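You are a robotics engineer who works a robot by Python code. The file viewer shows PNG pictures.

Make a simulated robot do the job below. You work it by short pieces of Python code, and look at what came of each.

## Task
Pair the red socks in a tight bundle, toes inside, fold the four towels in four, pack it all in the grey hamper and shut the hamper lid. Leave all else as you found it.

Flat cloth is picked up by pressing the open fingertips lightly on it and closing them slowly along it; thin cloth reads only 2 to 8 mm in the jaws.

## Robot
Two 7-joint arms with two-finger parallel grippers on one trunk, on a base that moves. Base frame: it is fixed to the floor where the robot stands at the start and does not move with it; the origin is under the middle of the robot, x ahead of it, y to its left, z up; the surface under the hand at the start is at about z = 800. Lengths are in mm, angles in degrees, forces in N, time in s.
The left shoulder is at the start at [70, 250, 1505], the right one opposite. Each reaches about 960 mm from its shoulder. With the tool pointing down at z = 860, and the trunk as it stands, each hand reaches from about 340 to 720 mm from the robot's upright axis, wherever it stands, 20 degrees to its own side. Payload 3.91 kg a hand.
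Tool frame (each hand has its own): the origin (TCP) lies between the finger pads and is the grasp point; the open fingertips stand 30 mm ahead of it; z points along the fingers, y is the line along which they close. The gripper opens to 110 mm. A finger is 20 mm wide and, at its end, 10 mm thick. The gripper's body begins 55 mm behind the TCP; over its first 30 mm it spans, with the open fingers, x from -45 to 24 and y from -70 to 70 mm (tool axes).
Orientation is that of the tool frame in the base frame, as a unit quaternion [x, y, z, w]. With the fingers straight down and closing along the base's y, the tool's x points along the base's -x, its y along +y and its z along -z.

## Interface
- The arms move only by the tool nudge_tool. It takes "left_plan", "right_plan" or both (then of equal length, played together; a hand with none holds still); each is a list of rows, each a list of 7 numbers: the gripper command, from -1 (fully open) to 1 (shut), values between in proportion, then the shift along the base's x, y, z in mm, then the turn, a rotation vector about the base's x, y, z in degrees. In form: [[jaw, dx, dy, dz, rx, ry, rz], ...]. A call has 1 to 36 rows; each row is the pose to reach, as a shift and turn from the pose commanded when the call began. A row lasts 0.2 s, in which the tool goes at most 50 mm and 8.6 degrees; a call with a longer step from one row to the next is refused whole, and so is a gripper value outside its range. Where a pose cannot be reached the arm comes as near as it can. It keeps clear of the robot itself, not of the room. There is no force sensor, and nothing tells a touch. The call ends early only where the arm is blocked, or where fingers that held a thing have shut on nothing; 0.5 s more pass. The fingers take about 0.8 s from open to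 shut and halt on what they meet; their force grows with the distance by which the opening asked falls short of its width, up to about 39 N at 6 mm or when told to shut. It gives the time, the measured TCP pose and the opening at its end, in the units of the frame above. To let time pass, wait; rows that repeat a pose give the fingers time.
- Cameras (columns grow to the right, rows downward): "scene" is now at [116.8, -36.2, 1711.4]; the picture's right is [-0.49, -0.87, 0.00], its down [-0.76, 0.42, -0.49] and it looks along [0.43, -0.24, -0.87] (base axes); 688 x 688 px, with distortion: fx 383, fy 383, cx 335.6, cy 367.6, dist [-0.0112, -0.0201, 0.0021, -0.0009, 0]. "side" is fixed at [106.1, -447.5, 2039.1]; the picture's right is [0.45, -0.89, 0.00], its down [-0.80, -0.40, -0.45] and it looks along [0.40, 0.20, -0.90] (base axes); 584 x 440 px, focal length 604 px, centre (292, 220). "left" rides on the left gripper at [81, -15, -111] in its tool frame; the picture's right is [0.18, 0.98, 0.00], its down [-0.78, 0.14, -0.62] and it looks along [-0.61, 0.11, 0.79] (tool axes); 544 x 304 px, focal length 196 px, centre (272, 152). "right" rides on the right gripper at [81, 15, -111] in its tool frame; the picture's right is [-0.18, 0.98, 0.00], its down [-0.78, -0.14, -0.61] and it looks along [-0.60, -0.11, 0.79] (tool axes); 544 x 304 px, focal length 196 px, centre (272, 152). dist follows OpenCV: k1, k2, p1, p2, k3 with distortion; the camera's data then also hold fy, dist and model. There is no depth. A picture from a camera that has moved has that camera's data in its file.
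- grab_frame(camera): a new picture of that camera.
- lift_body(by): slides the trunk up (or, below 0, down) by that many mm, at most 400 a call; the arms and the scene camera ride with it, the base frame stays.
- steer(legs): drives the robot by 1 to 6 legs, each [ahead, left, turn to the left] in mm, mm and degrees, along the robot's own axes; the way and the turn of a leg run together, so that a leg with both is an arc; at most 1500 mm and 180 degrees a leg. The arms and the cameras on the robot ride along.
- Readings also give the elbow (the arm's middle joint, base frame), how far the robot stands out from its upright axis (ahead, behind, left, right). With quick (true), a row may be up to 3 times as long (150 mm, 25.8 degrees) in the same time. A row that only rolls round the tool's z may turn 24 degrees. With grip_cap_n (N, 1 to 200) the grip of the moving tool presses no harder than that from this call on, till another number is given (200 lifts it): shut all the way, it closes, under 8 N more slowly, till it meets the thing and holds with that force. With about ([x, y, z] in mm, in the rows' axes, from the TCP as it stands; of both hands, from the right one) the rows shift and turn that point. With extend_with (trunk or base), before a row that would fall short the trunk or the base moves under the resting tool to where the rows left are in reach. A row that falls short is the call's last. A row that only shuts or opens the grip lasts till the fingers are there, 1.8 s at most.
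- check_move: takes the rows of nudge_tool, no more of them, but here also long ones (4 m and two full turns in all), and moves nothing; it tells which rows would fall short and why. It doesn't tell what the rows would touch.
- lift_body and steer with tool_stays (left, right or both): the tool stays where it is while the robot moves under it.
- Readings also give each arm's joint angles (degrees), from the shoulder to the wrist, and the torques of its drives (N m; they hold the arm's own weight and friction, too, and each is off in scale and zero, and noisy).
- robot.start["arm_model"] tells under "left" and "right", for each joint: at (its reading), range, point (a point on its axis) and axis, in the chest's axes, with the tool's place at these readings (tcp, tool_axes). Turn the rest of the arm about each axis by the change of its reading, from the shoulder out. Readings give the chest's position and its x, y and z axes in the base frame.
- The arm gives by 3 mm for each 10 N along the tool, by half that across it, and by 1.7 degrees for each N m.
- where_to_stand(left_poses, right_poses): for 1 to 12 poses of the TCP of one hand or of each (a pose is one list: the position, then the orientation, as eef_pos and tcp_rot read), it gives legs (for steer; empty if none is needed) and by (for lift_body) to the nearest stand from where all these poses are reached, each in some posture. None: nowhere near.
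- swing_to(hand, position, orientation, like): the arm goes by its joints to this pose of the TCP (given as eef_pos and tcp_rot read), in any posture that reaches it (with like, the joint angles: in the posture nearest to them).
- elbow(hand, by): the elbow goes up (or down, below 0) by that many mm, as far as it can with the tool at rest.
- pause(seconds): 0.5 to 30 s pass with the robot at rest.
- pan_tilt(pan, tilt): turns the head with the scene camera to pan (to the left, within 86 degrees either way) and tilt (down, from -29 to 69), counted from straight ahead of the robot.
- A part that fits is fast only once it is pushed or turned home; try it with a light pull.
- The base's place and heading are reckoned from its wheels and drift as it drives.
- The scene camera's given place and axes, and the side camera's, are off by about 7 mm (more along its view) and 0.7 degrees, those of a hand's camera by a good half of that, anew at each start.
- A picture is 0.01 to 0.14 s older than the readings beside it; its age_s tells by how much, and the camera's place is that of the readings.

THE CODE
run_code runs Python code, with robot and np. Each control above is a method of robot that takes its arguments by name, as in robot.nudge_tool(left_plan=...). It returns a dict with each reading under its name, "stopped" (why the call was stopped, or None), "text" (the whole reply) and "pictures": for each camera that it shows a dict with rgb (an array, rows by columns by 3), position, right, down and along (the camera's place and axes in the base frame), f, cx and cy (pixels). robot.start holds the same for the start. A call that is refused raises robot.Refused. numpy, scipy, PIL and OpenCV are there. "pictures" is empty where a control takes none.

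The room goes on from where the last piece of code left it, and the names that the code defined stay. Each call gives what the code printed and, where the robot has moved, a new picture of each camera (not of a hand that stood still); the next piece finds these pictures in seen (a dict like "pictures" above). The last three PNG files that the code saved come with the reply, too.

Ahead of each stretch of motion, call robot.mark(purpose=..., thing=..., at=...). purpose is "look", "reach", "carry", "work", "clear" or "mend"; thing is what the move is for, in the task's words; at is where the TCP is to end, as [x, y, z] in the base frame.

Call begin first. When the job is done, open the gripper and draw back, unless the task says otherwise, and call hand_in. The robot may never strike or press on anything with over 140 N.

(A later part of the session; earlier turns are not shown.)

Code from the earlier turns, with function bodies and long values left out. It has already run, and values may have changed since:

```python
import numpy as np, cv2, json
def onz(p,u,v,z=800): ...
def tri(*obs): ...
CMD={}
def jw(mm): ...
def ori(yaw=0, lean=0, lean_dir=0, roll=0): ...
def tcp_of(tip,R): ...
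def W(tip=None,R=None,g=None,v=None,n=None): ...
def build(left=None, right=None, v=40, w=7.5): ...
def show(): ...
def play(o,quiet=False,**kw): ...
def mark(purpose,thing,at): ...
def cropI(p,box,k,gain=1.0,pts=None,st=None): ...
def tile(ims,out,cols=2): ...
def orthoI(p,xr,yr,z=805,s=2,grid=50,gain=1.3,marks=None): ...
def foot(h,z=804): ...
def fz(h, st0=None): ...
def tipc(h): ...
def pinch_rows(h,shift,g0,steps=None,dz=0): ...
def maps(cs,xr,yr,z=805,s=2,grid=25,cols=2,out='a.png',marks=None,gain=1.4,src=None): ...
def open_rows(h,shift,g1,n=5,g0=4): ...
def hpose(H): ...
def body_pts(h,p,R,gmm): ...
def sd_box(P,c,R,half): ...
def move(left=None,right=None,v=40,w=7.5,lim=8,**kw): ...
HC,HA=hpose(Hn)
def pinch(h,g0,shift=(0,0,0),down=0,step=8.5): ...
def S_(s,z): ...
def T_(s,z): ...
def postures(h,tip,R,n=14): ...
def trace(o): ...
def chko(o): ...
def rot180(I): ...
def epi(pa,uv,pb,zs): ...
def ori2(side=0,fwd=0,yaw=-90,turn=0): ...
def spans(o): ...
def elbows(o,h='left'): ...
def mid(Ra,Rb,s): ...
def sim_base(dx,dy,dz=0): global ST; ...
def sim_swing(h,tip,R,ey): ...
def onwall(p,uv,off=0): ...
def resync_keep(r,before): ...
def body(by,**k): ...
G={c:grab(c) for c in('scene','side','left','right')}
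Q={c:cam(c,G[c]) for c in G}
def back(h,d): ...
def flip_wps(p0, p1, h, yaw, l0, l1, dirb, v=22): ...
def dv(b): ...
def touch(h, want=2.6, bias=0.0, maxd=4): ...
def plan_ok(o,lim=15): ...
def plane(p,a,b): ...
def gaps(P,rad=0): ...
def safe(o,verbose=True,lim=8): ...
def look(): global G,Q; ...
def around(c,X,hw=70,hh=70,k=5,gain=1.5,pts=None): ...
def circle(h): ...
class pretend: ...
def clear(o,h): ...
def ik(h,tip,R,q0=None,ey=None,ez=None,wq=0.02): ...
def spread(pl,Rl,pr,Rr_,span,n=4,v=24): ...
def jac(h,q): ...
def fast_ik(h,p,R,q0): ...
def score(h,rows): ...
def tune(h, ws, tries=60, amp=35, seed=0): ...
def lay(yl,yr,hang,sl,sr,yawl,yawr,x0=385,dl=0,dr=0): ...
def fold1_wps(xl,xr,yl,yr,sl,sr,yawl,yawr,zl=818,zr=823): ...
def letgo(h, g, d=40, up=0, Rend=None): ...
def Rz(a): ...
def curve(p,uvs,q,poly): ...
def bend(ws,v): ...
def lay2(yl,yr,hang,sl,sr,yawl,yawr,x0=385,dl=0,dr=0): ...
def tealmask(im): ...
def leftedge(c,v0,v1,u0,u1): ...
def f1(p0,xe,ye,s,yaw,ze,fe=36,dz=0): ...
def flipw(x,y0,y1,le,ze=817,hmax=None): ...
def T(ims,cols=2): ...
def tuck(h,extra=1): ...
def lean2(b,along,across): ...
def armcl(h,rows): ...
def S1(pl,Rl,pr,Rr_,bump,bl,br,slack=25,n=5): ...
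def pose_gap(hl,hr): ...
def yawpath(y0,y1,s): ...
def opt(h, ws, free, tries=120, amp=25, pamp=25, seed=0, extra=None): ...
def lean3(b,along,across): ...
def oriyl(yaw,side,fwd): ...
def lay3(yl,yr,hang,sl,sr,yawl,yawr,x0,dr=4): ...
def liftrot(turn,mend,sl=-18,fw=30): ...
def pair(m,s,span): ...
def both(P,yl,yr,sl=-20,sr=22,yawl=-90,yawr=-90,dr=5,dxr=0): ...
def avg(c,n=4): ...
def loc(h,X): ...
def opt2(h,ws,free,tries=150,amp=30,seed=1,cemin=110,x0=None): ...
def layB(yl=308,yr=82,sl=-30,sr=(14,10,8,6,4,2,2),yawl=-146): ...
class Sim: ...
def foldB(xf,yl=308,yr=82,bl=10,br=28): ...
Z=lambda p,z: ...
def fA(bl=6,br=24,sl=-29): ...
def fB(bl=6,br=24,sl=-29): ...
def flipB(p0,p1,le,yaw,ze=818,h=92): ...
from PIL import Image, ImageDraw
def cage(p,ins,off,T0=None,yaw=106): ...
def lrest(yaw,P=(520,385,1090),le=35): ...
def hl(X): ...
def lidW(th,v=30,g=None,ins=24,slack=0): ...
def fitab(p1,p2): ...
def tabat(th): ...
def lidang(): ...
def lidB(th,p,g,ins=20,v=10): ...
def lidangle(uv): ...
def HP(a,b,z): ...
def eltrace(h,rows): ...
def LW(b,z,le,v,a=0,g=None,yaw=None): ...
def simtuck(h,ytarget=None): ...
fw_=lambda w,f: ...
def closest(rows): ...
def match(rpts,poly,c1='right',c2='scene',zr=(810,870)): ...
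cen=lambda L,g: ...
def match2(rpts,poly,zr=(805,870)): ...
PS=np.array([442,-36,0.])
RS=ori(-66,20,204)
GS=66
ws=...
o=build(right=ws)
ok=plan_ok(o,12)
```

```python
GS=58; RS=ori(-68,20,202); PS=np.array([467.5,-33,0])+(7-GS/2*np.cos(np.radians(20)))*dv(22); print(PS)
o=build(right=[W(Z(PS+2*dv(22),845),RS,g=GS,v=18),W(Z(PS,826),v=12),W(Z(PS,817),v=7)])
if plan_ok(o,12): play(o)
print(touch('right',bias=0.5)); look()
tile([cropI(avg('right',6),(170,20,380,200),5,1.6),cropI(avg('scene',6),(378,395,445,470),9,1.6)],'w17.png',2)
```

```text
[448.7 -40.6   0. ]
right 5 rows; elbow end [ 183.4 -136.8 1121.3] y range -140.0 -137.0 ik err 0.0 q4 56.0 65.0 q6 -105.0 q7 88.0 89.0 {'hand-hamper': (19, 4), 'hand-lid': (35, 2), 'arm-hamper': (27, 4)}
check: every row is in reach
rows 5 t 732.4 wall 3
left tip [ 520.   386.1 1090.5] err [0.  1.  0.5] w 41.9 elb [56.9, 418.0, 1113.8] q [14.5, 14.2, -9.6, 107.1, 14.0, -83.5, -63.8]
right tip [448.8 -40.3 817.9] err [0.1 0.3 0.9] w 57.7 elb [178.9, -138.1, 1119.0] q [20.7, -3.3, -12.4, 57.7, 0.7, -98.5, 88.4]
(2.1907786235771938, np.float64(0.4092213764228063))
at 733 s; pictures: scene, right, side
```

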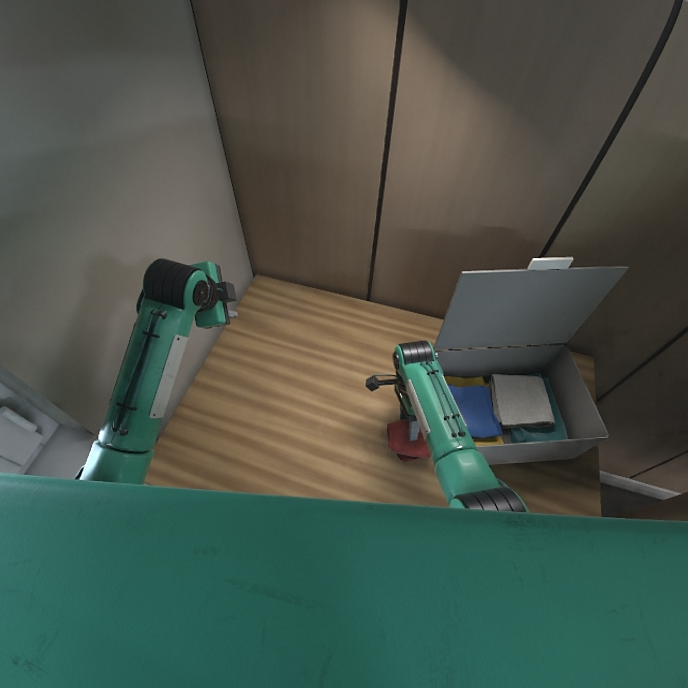

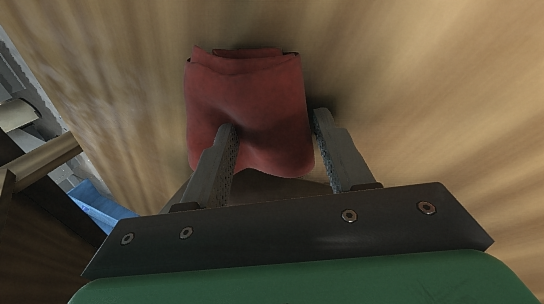

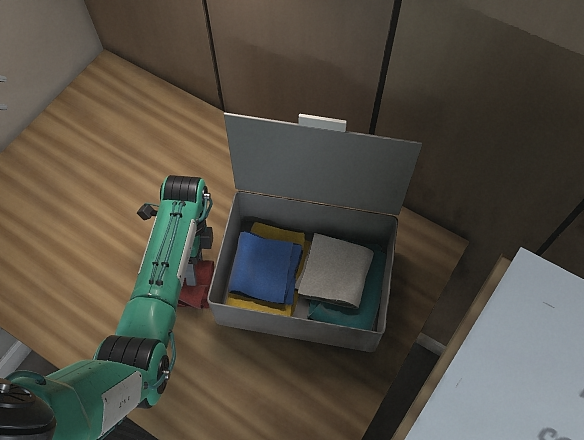

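```python
p,R=CMD['right']; p=p-[0,0,2]; isv=dv(202)
rows=[(p+15*f*isv+[0,0,-1*f],R,jw(g)) for f,g in((.08,54),(.28,47),(.48,40),(.68,33),(.88,26),(1,18),(1,0),(1,0))]
p=rows[-1][0]; rows+=[(p+[0,0,10],R,1.0),(p+2*isv+[0,0,26],R,1.0),(p+4*isv+[0,0,46],R,1.0)]
mark('carry','red sock bundle: into the hamper',tcp_of(HP(20,-55,875),ori(HA-90,0,0)))
play({'right':rows}); look()
cropI(avg('right',6),(170,10,380,200),5,1.6).save('w18.png')
```

```text
rows 11 t 735.2 wall 16
left tip [ 519.8  385.9 1090.3] err [-0.2  0.8  0.3] w 41.9 elb [56.9, 418.0, 1113.8] q [14.5, 14.2, -9.6, 107.1, 14.0, -83.4, -63.8]
right tip [430.8 -48.  860.3] err [-0.3 -0.3  0.3] w 12.1 elb [152.0, -148.2, 1108.2] q [16.3, -2.4, -12.1, 70.6, 0.5, -106.9, 87.7]
at 735 s; pictures: scene, right, side, w18.png
```

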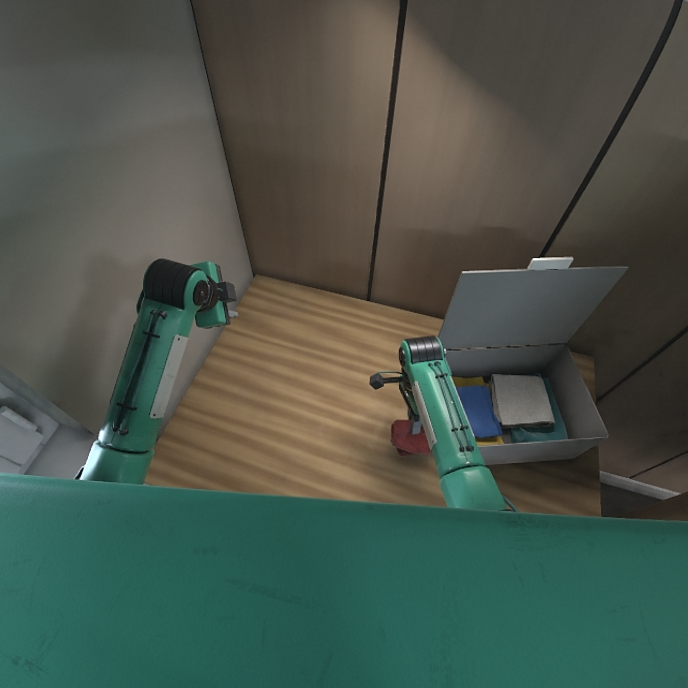

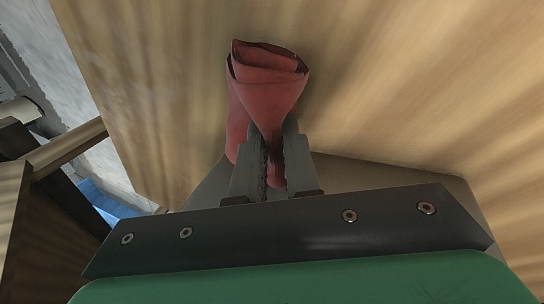

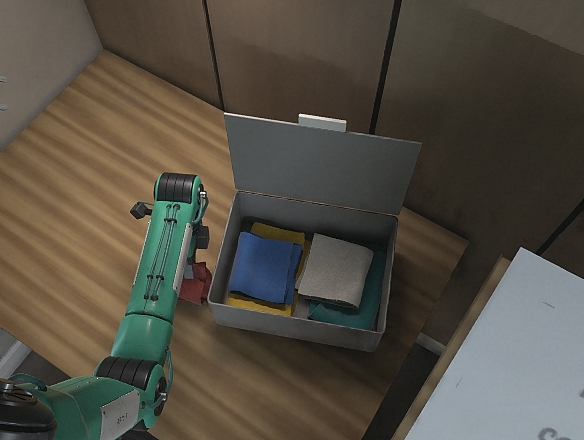

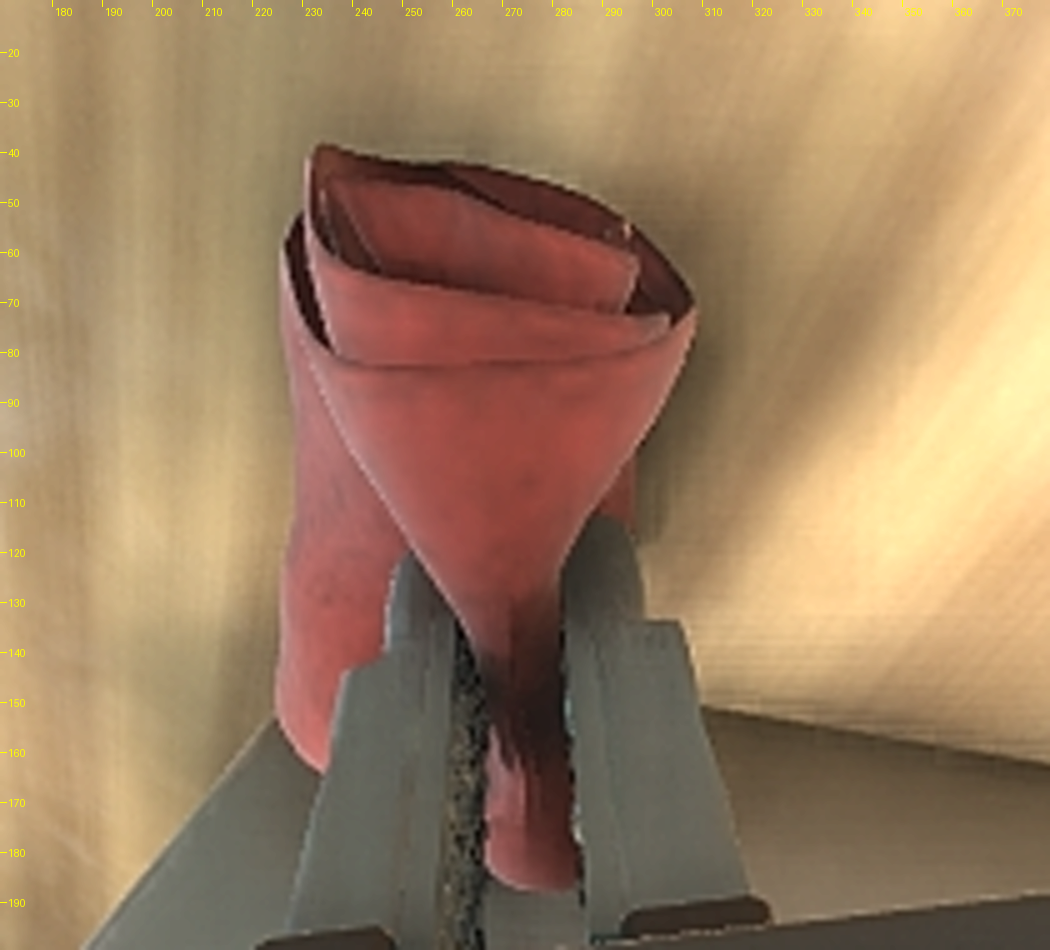

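```python
YS=HA-90+4
def SW(a,b,z,f,v,g=None): return W(HP(a,b,z),ori(YS,abs(f),HA if f>=0 else HA+180),g=g,v=v)
ws=[W([432,-46,930],ori(-68,4,202),v=28),W([452,-66,1015],ori(-69,12,10),v=34),SW(-10,120,1042,18,38),SW(-12,10,1012,12,36),SW(-20,-52,950,-2,26)]
o=build(right=ws); print(eltrace('right',o['right'])[::2])
if plan_ok(o,12): play(o)
look()
tile([cropI(avg('side',4),(280,215,390,325),6,2.0),cropI(avg('scene',4),(480,355,570,445),7,2.0),cropI(avg('right',4),(170,10,380,200),4,1.8)],'w19.png',2)
```

```text
[[132, -154, 1102], [98, -169, 1093], [87, -185, 1090], [92, -212, 1092], [104, -248, 1099], [119, -279, 1109], [141, -298, 1120], [165, -306, 1131]]
right 15 rows; elbow end [ 165.2 -306.5 1131.4] y range -306.0 -154.0 ik err 0.0 q4 79.0 112.0 q6 -107.0 q7 70.0 89.0 {'hand-hamper': (27, 0)}
check: every row is in reach
rows 15 t 739.1 wall 23
left tip [ 520.3  385.2 1090.3] err [0.3 0.  0.3] w 41.9 elb [56.9, 417.8, 1115.1] q [14.4, 14.2, -9.7, 107.1, 14.0, -83.4, -63.8]
right tip [ 527.1 -316.5  950.4] err [ 0.9 -0.   0.4] w 11.5 elb [162.9, -309.0, 1130.0] q [15.5, 20.2, 5.2, 81.9, 17.5, -101.3, 69.9]
at 740 s; pictures: scene, right, side, w19.png
```

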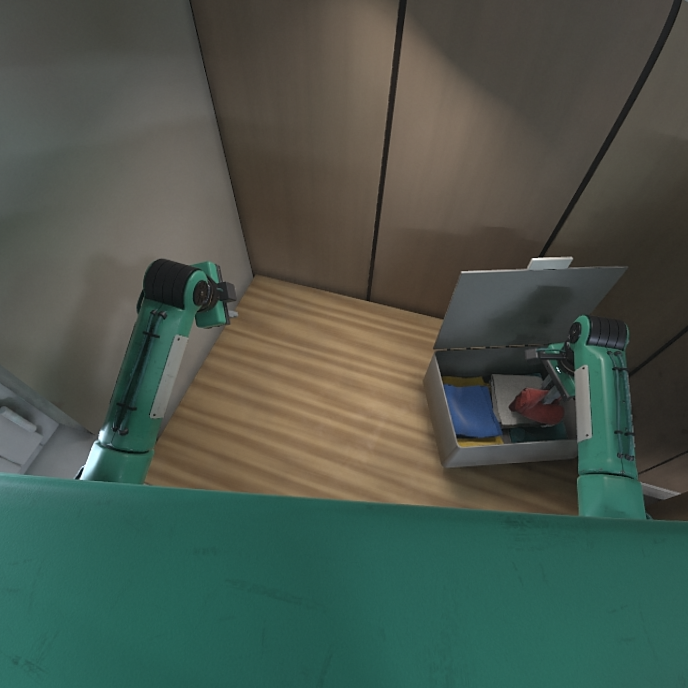

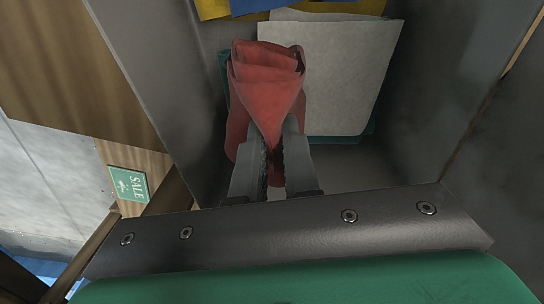

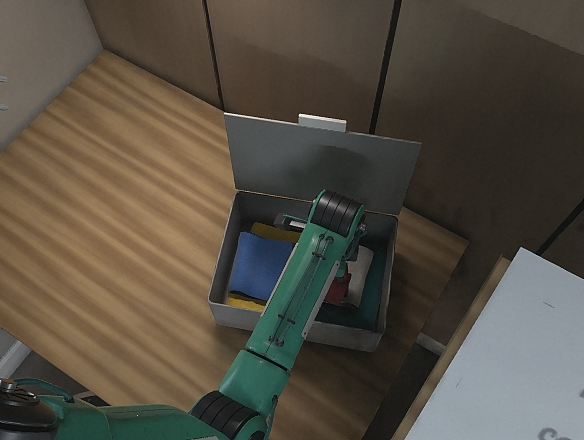

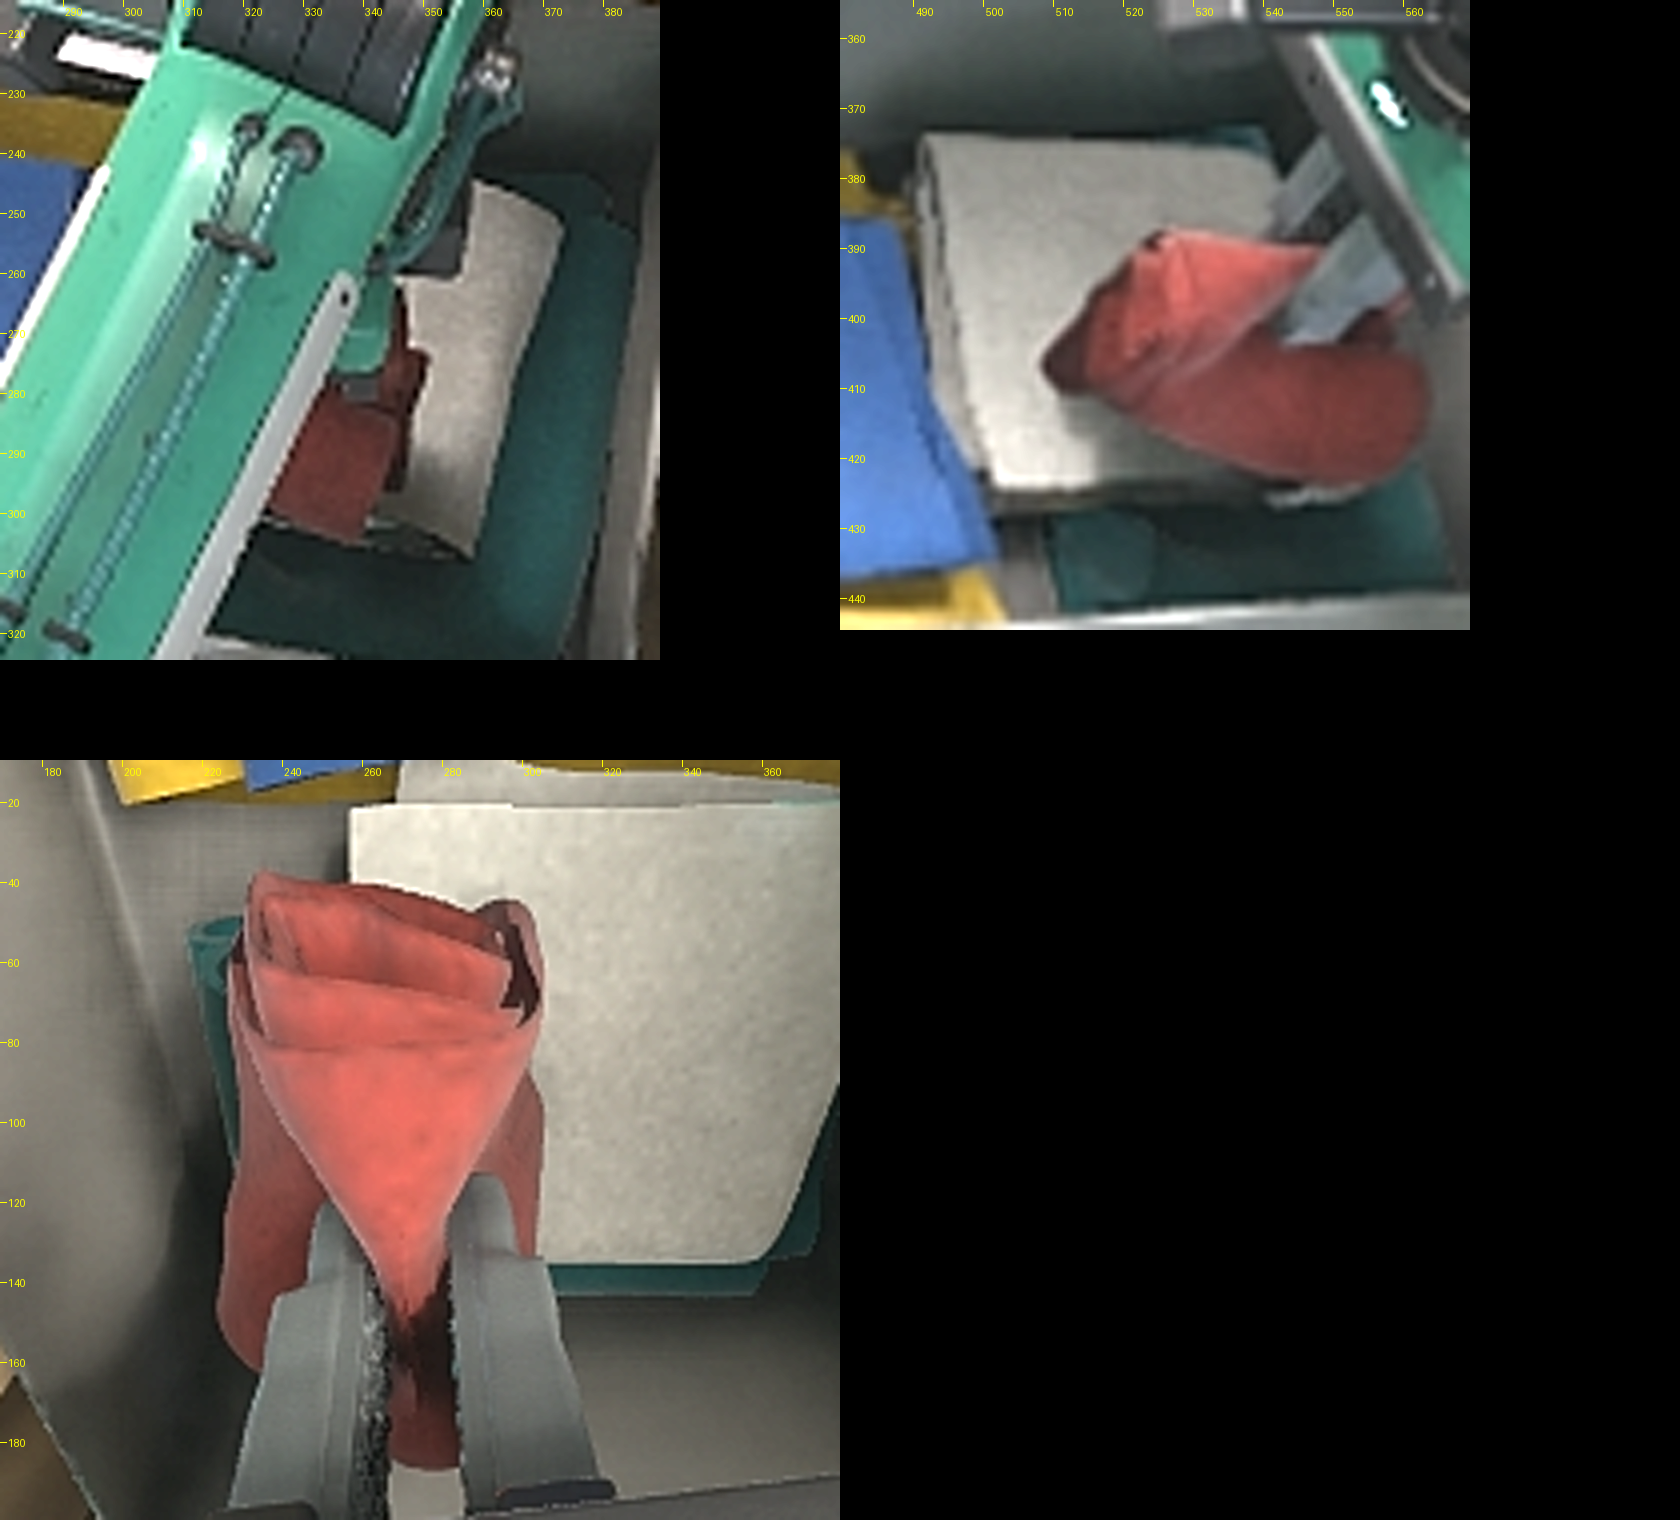

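```python
import inspect
look()
show()
tile([Image.fromarray(G['scene']['rgb']),Image.fromarray(G['side']['rgb']).resize((876,660)),Image.fromarray(G['right']['rgb']).resize((816,456)),Image.fromarray(G['left']['rgb']).resize((816,456))],'x01.png',2)
```

```text
left tip [ 520.3  385.2 1090.3] err [0.3 0.  0.3] w 41.9 elb [56.9, 417.8, 1115.1] q [14.4, 14.2, -9.7, 107.1, 14.0, -83.4, -63.8]
right tip [ 527.1 -316.5  950.4] err [ 0.9 -0.   0.4] w 11.5 elb [162.9, -309.0, 1130.0] q [15.5, 20.2, 5.2, 81.9, 17.5, -101.3, 69.9]
at 740 s; pictures: x01.png
```

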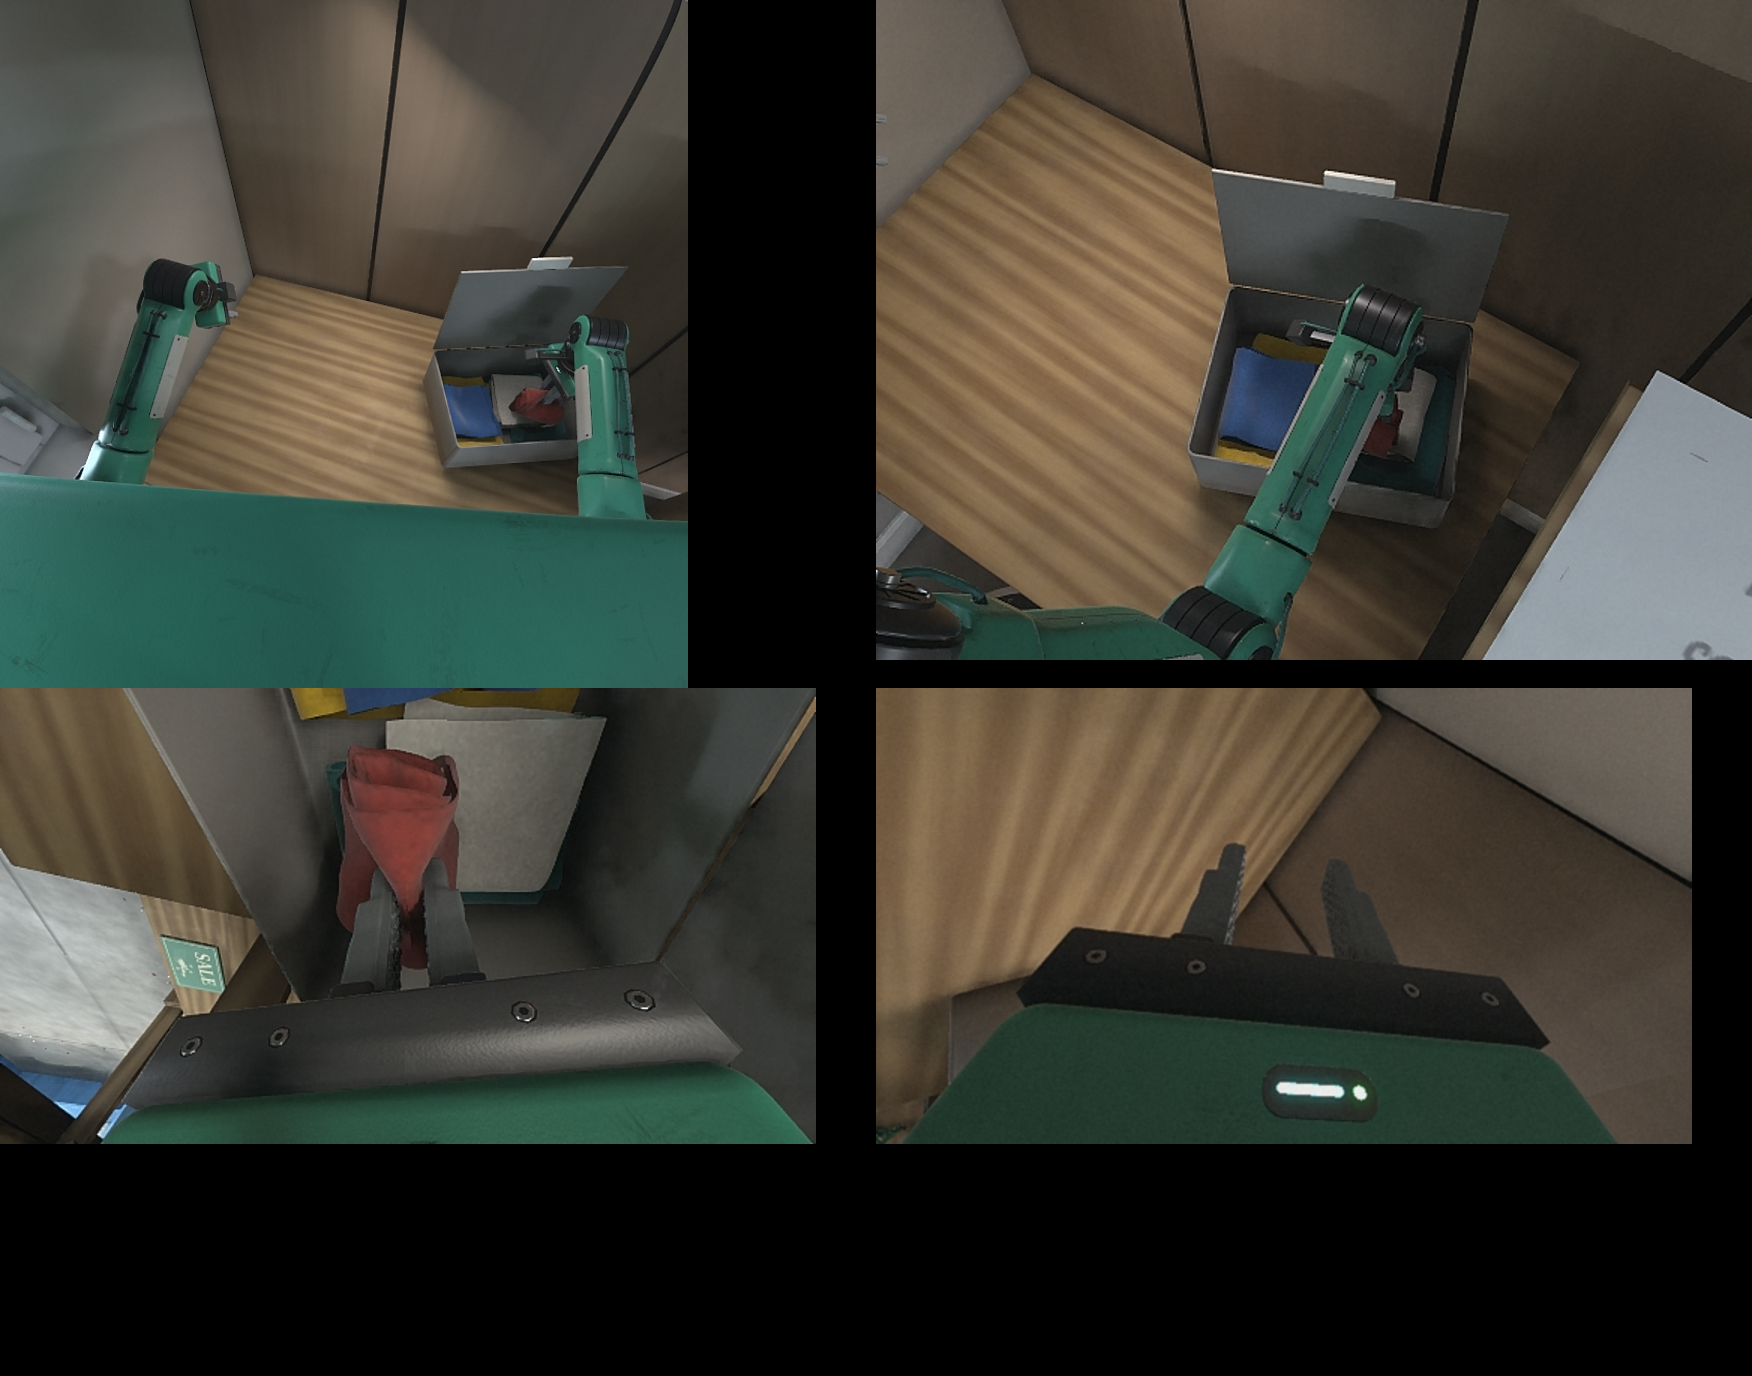

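```python
gs=avg('scene',6); gr=avg('right',4); gd=avg('side',4)
tile([cropI(gs,(490,350,590,450),9,1.8),cropI(gr,(190,10,370,200),5,1.4),cropI(gd,(300,230,400,330),9,1.8)],'x02.png',2)
```

```text
at 740 s; pictures: x02.png
```

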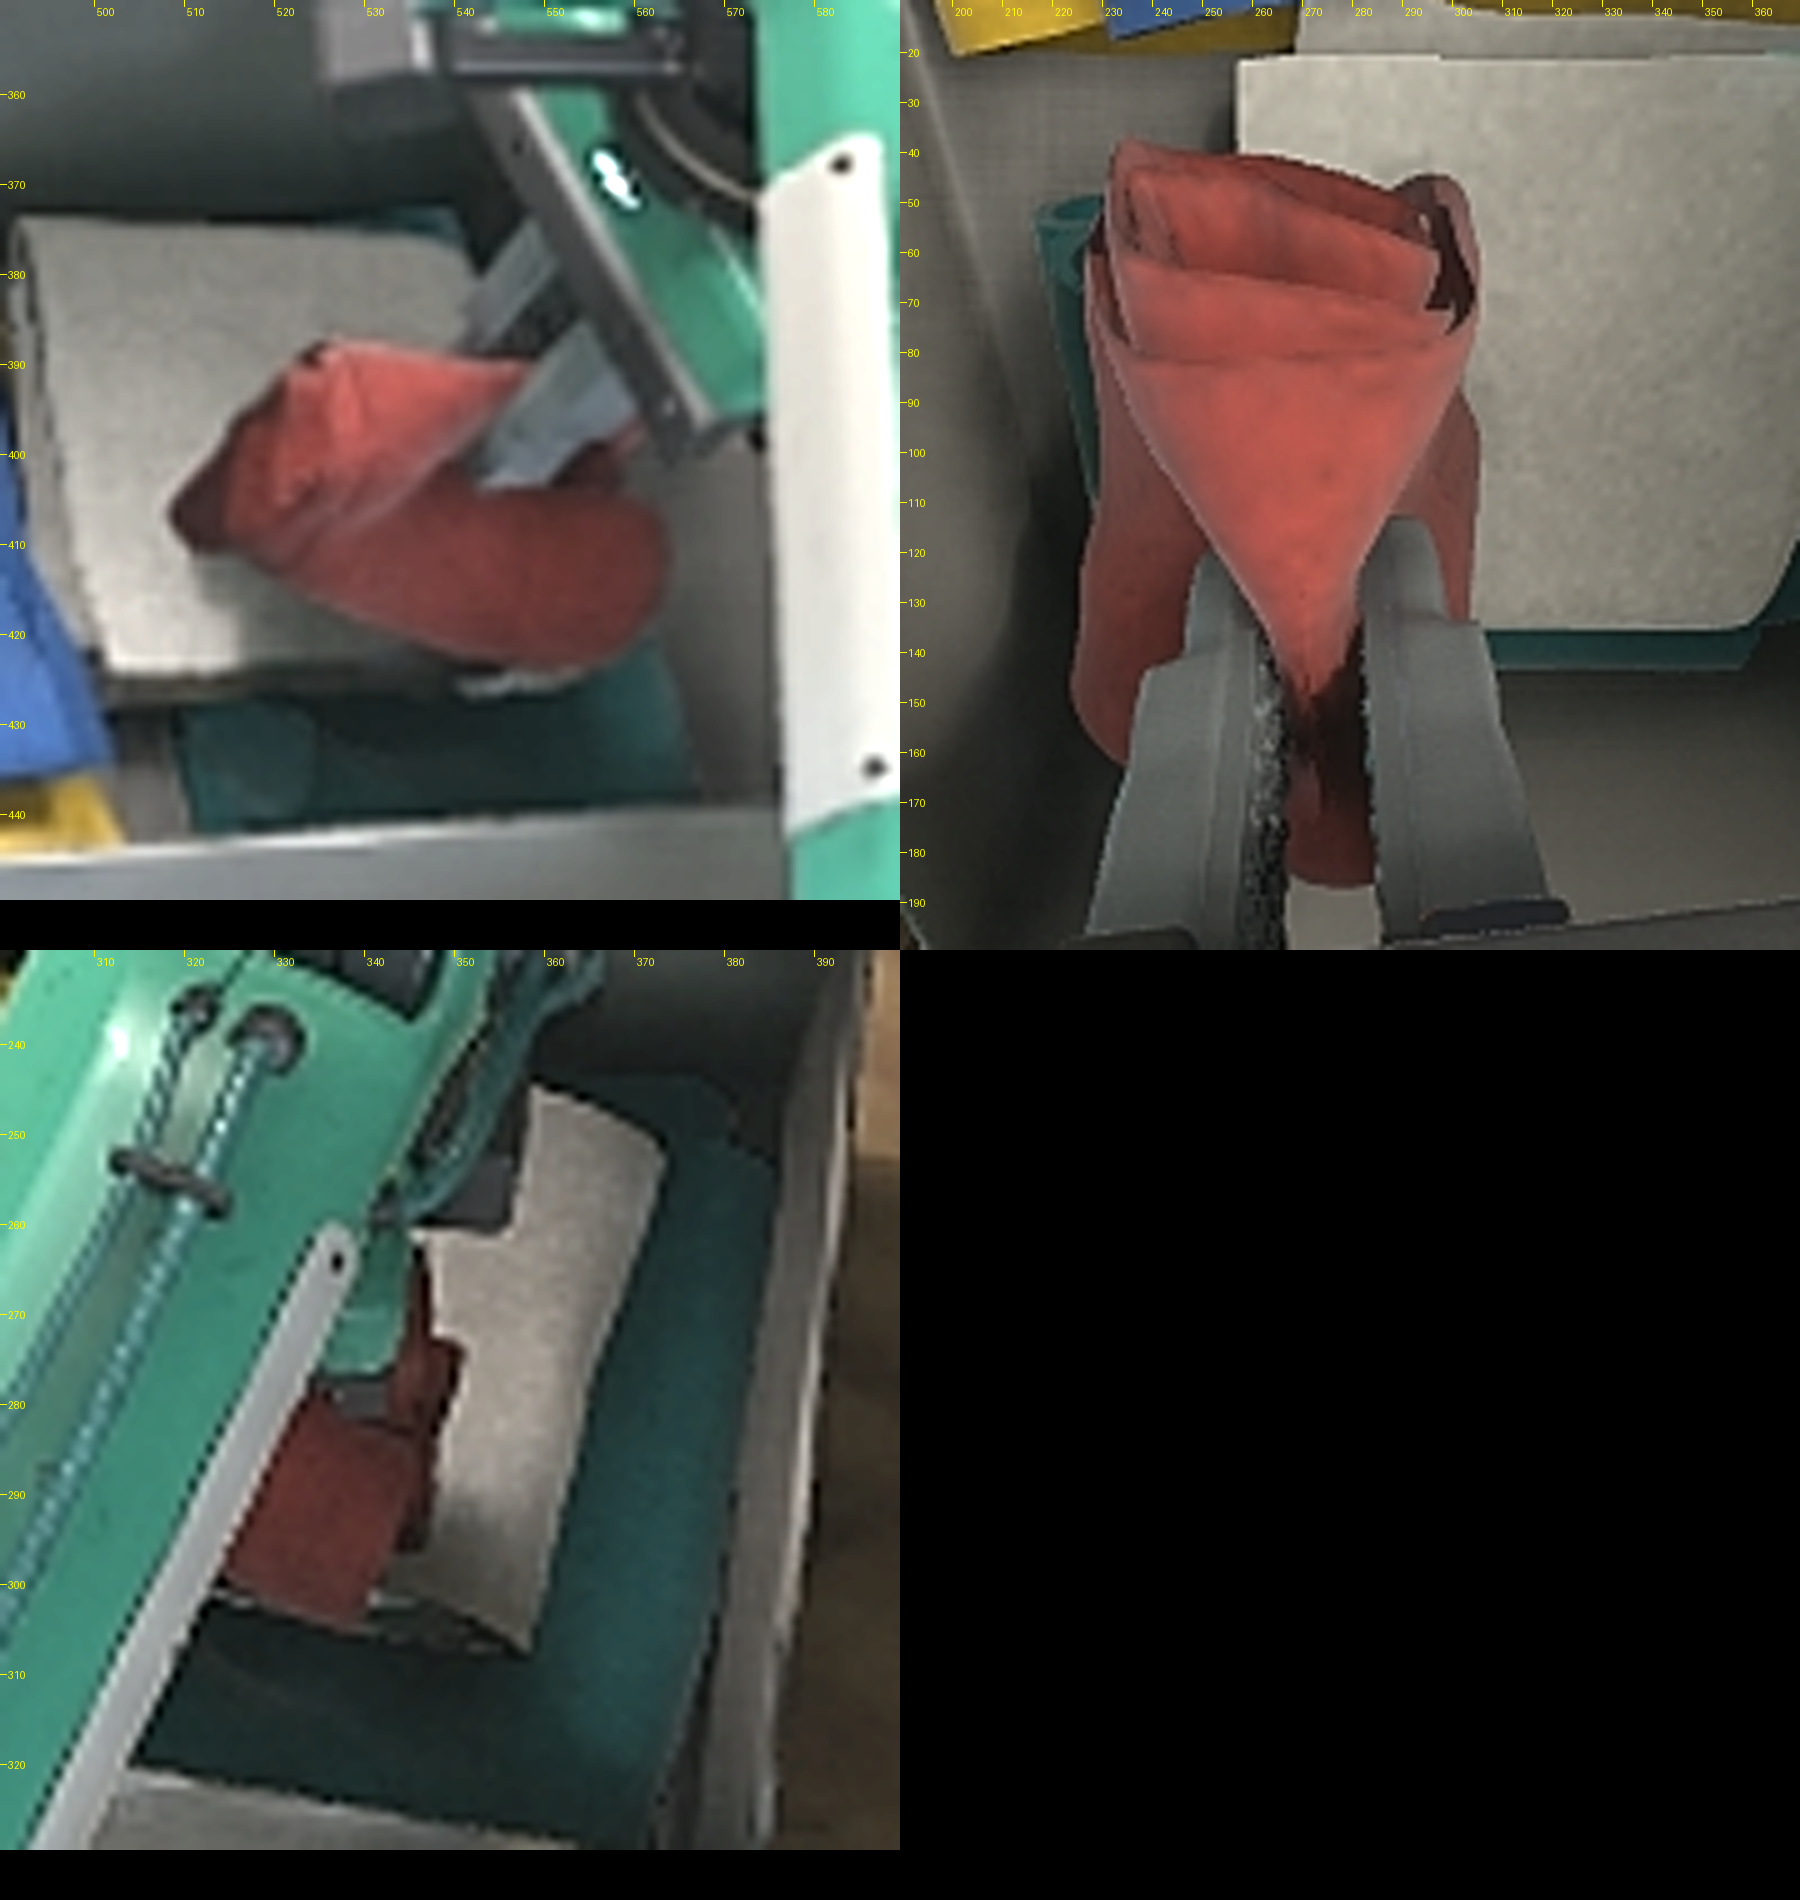

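```python
for nm,ps,pr in [('lowfront',(509,406),(232,38)),('lowfront2',(513,411),(232,38)),('lowback',(509,406),(296,46)),('topback',(525,388),(302,77)),('topfront',(520,408),(231,80))]:
    try:
        r=tri([Q['scene'],Q['right']],[ps,pr]); print(nm,r, hl(r[0] if isinstance(r,tuple) else r))
    except Exception as e: print(e)
```

```text
not enough values to unpack (expected 3, got 2)
not enough values to unpack (expected 3, got 2)
not enough values to unpack (expected 3, got 2)
not enough values to unpack (expected 3, got 2)
not enough values to unpack (expected 3, got 2)
at 740 s; pictures: none, as the robot has not moved
```

```python
for nm,ps,pr in [('lowfront',(509,406),(232,38)),('lowfront2',(513,411),(232,38)),('lowback',(509,406),(296,46)),('topback',(525,388),(302,77)),('topfront',(520,408),(231,80))]:
    X,e=tri((Q['scene'],*ps),(Q['right'],*pr)); print(nm,hl(X),e)
for z in(930,910,890,870):
    print(z,'scene',[hl(onz(Q['scene'],*p,z)).tolist() for p in[(509,406),(550,424),(563,410)]],'right',[hl(onz(Q['right'],*p,z)).tolist() for p in[(232,38),(296,46),(226,155),(304,100)]])
    print('   side',[hl(onz(Q['side'],*p,z)).tolist() for p in[(339,304),(324,300),(347,296),(351,273),(346,262)]])
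```

```text
lowfront [-36.   16.1 932.5] [10.6, 10.6]
lowfront2 [-41.7  10.  921.4] [5.1, 5.1]
lowback [  3.1 -15.9 855.2] [0.2, 0.2]
topback [  2.7 -16.7 948.4] [0.9, 0.9]
topfront [-42.5  -6.8 938. ] [11.7, 11.7]
930 scene [[-30.4, 24.8, 930.0], [-79.7, -53.2, 930.0], [-48.7, -95.6, 930.0]] right [[-42.7, 6.7, 930.0], [-0.2, -2.4, 930.0], [-72.3, -92.7, 930.0], [4.9, -41.6, 930.0]]
   side [[-75.9, -79.3, 930.0], [-73.3, -50.1, 930.0], [-57.3, -91.9, 930.0], [-9.4, -92.8, 930.0], [11.7, -79.8, 930.0]]
910 scene [[-21.5, 13.8, 910.0], [-72.0, -66.2, 910.0], [-40.2, -109.6, 910.0]] right [[-47.4, 4.3, 910.0], [0.7, -6.0, 910.0], [-81.1, -108.4, 910.0], [6.5, -50.4, 910.0]]
   side [[-69.0, -79.6, 910.0], [-66.3, -49.8, 910.0], [-50.1, -92.4, 910.0], [-1.3, -93.3, 910.0], [20.2, -80.1, 910.0]]
890 scene [[-12.5, 2.9, 890.0], [-64.4, -79.1, 890.0], [-31.7, -123.6, 890.0]] right [[-52.2, 2.0, 890.0], [1.7, -9.5, 890.0], [-89.8, -124.1, 890.0], [8.2, -59.2, 890.0]]
   side [[-62.1, -79.9, 890.0], [-59.4, -49.5, 890.0], [-42.9, -92.9, 890.0], [6.8, -93.8, 890.0], [28.7, -80.4, 890.0]]
870 scene [[-3.6, -8.0, 870.0], [-56.7, -92.0, 870.0], [-23.2, -137.6, 870.0]] right [[-56.9, -0.4, 870.0], [2.6, -13.1, 870.0], [-98.5, -139.7, 870.0], [9.8, -68.0, 870.0]]
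   side [[-55.2, -80.1, 870.0], [-52.5, -49.3, 870.0], [-35.6, -93.4, 870.0], [14.9, -94.3, 870.0], [37.1, -80.7, 870.0]]
at 740 s; pictures: none, as the robot has not moved
```

```python
ws=[SW(-27,-52,960,0,14),SW(-41,-52,957,0,12),SW(-36,-52,945,0,10),SW(-16,-52,931,1,12),SW(6,-52,914,3,12)]
o=build(right=ws)
print(closest(o['right'])); print(eltrace('right',o['right']))
if plan_ok(o,lim=5):
    mark('carry','red sock bundle into the grey hamper',o['right'][-1][0]); play(o)
    look(); gs=avg('scene',6); gr=avg('right',4); gd=avg('side',4)
    tile([cropI(gs,(480,345,580,445),9,1.8),cropI(gr,(170,0,370,200),4.5,1.4),cropI(gd,(300,230,400,330),9,1.8)],'x03.png',2)
```

```text
[None, None, (-49, -28, -63, -41), (-43, -22, -63, -41), (-33, -12, -63, -41), (-23, -2, -63, -41), (-23, 14, -63, -41), (-14, 23, -63, -41)]
[[152, -312, 1127], [140, -315, 1124], [141, -313, 1124], [145, -310, 1124], [152, -307, 1126], [159, -303, 1127], [164, -300, 1128], [170, -296, 1129]]
right 8 rows; elbow end [ 170.1 -296.4 1129.2] y range -314.0 -296.0 ik err 0.0 q4 75.0 87.0 q6 -101.0 q7 68.0 70.0 {'hand-lid': (41, 7)}
check: every row is in reach
rows 8 t 741.8 wall 11
left tip [ 520.4  385.3 1090.3] err [0.4 0.1 0.3] w 41.9 elb [57.0, 417.9, 1114.0] q [14.4, 14.2, -9.6, 107.1, 14.0, -83.4, -63.7]
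right tip [ 552.2 -309.2  914.2] err [1.  0.1 0.2] w 11.5 elb [168.0, -297.1, 1127.9] q [16.4, 18.5, 5.2, 75.6, 16.8, -91.4, 68.4]
at 742 s; pictures: scene, right, side, x03.png
```

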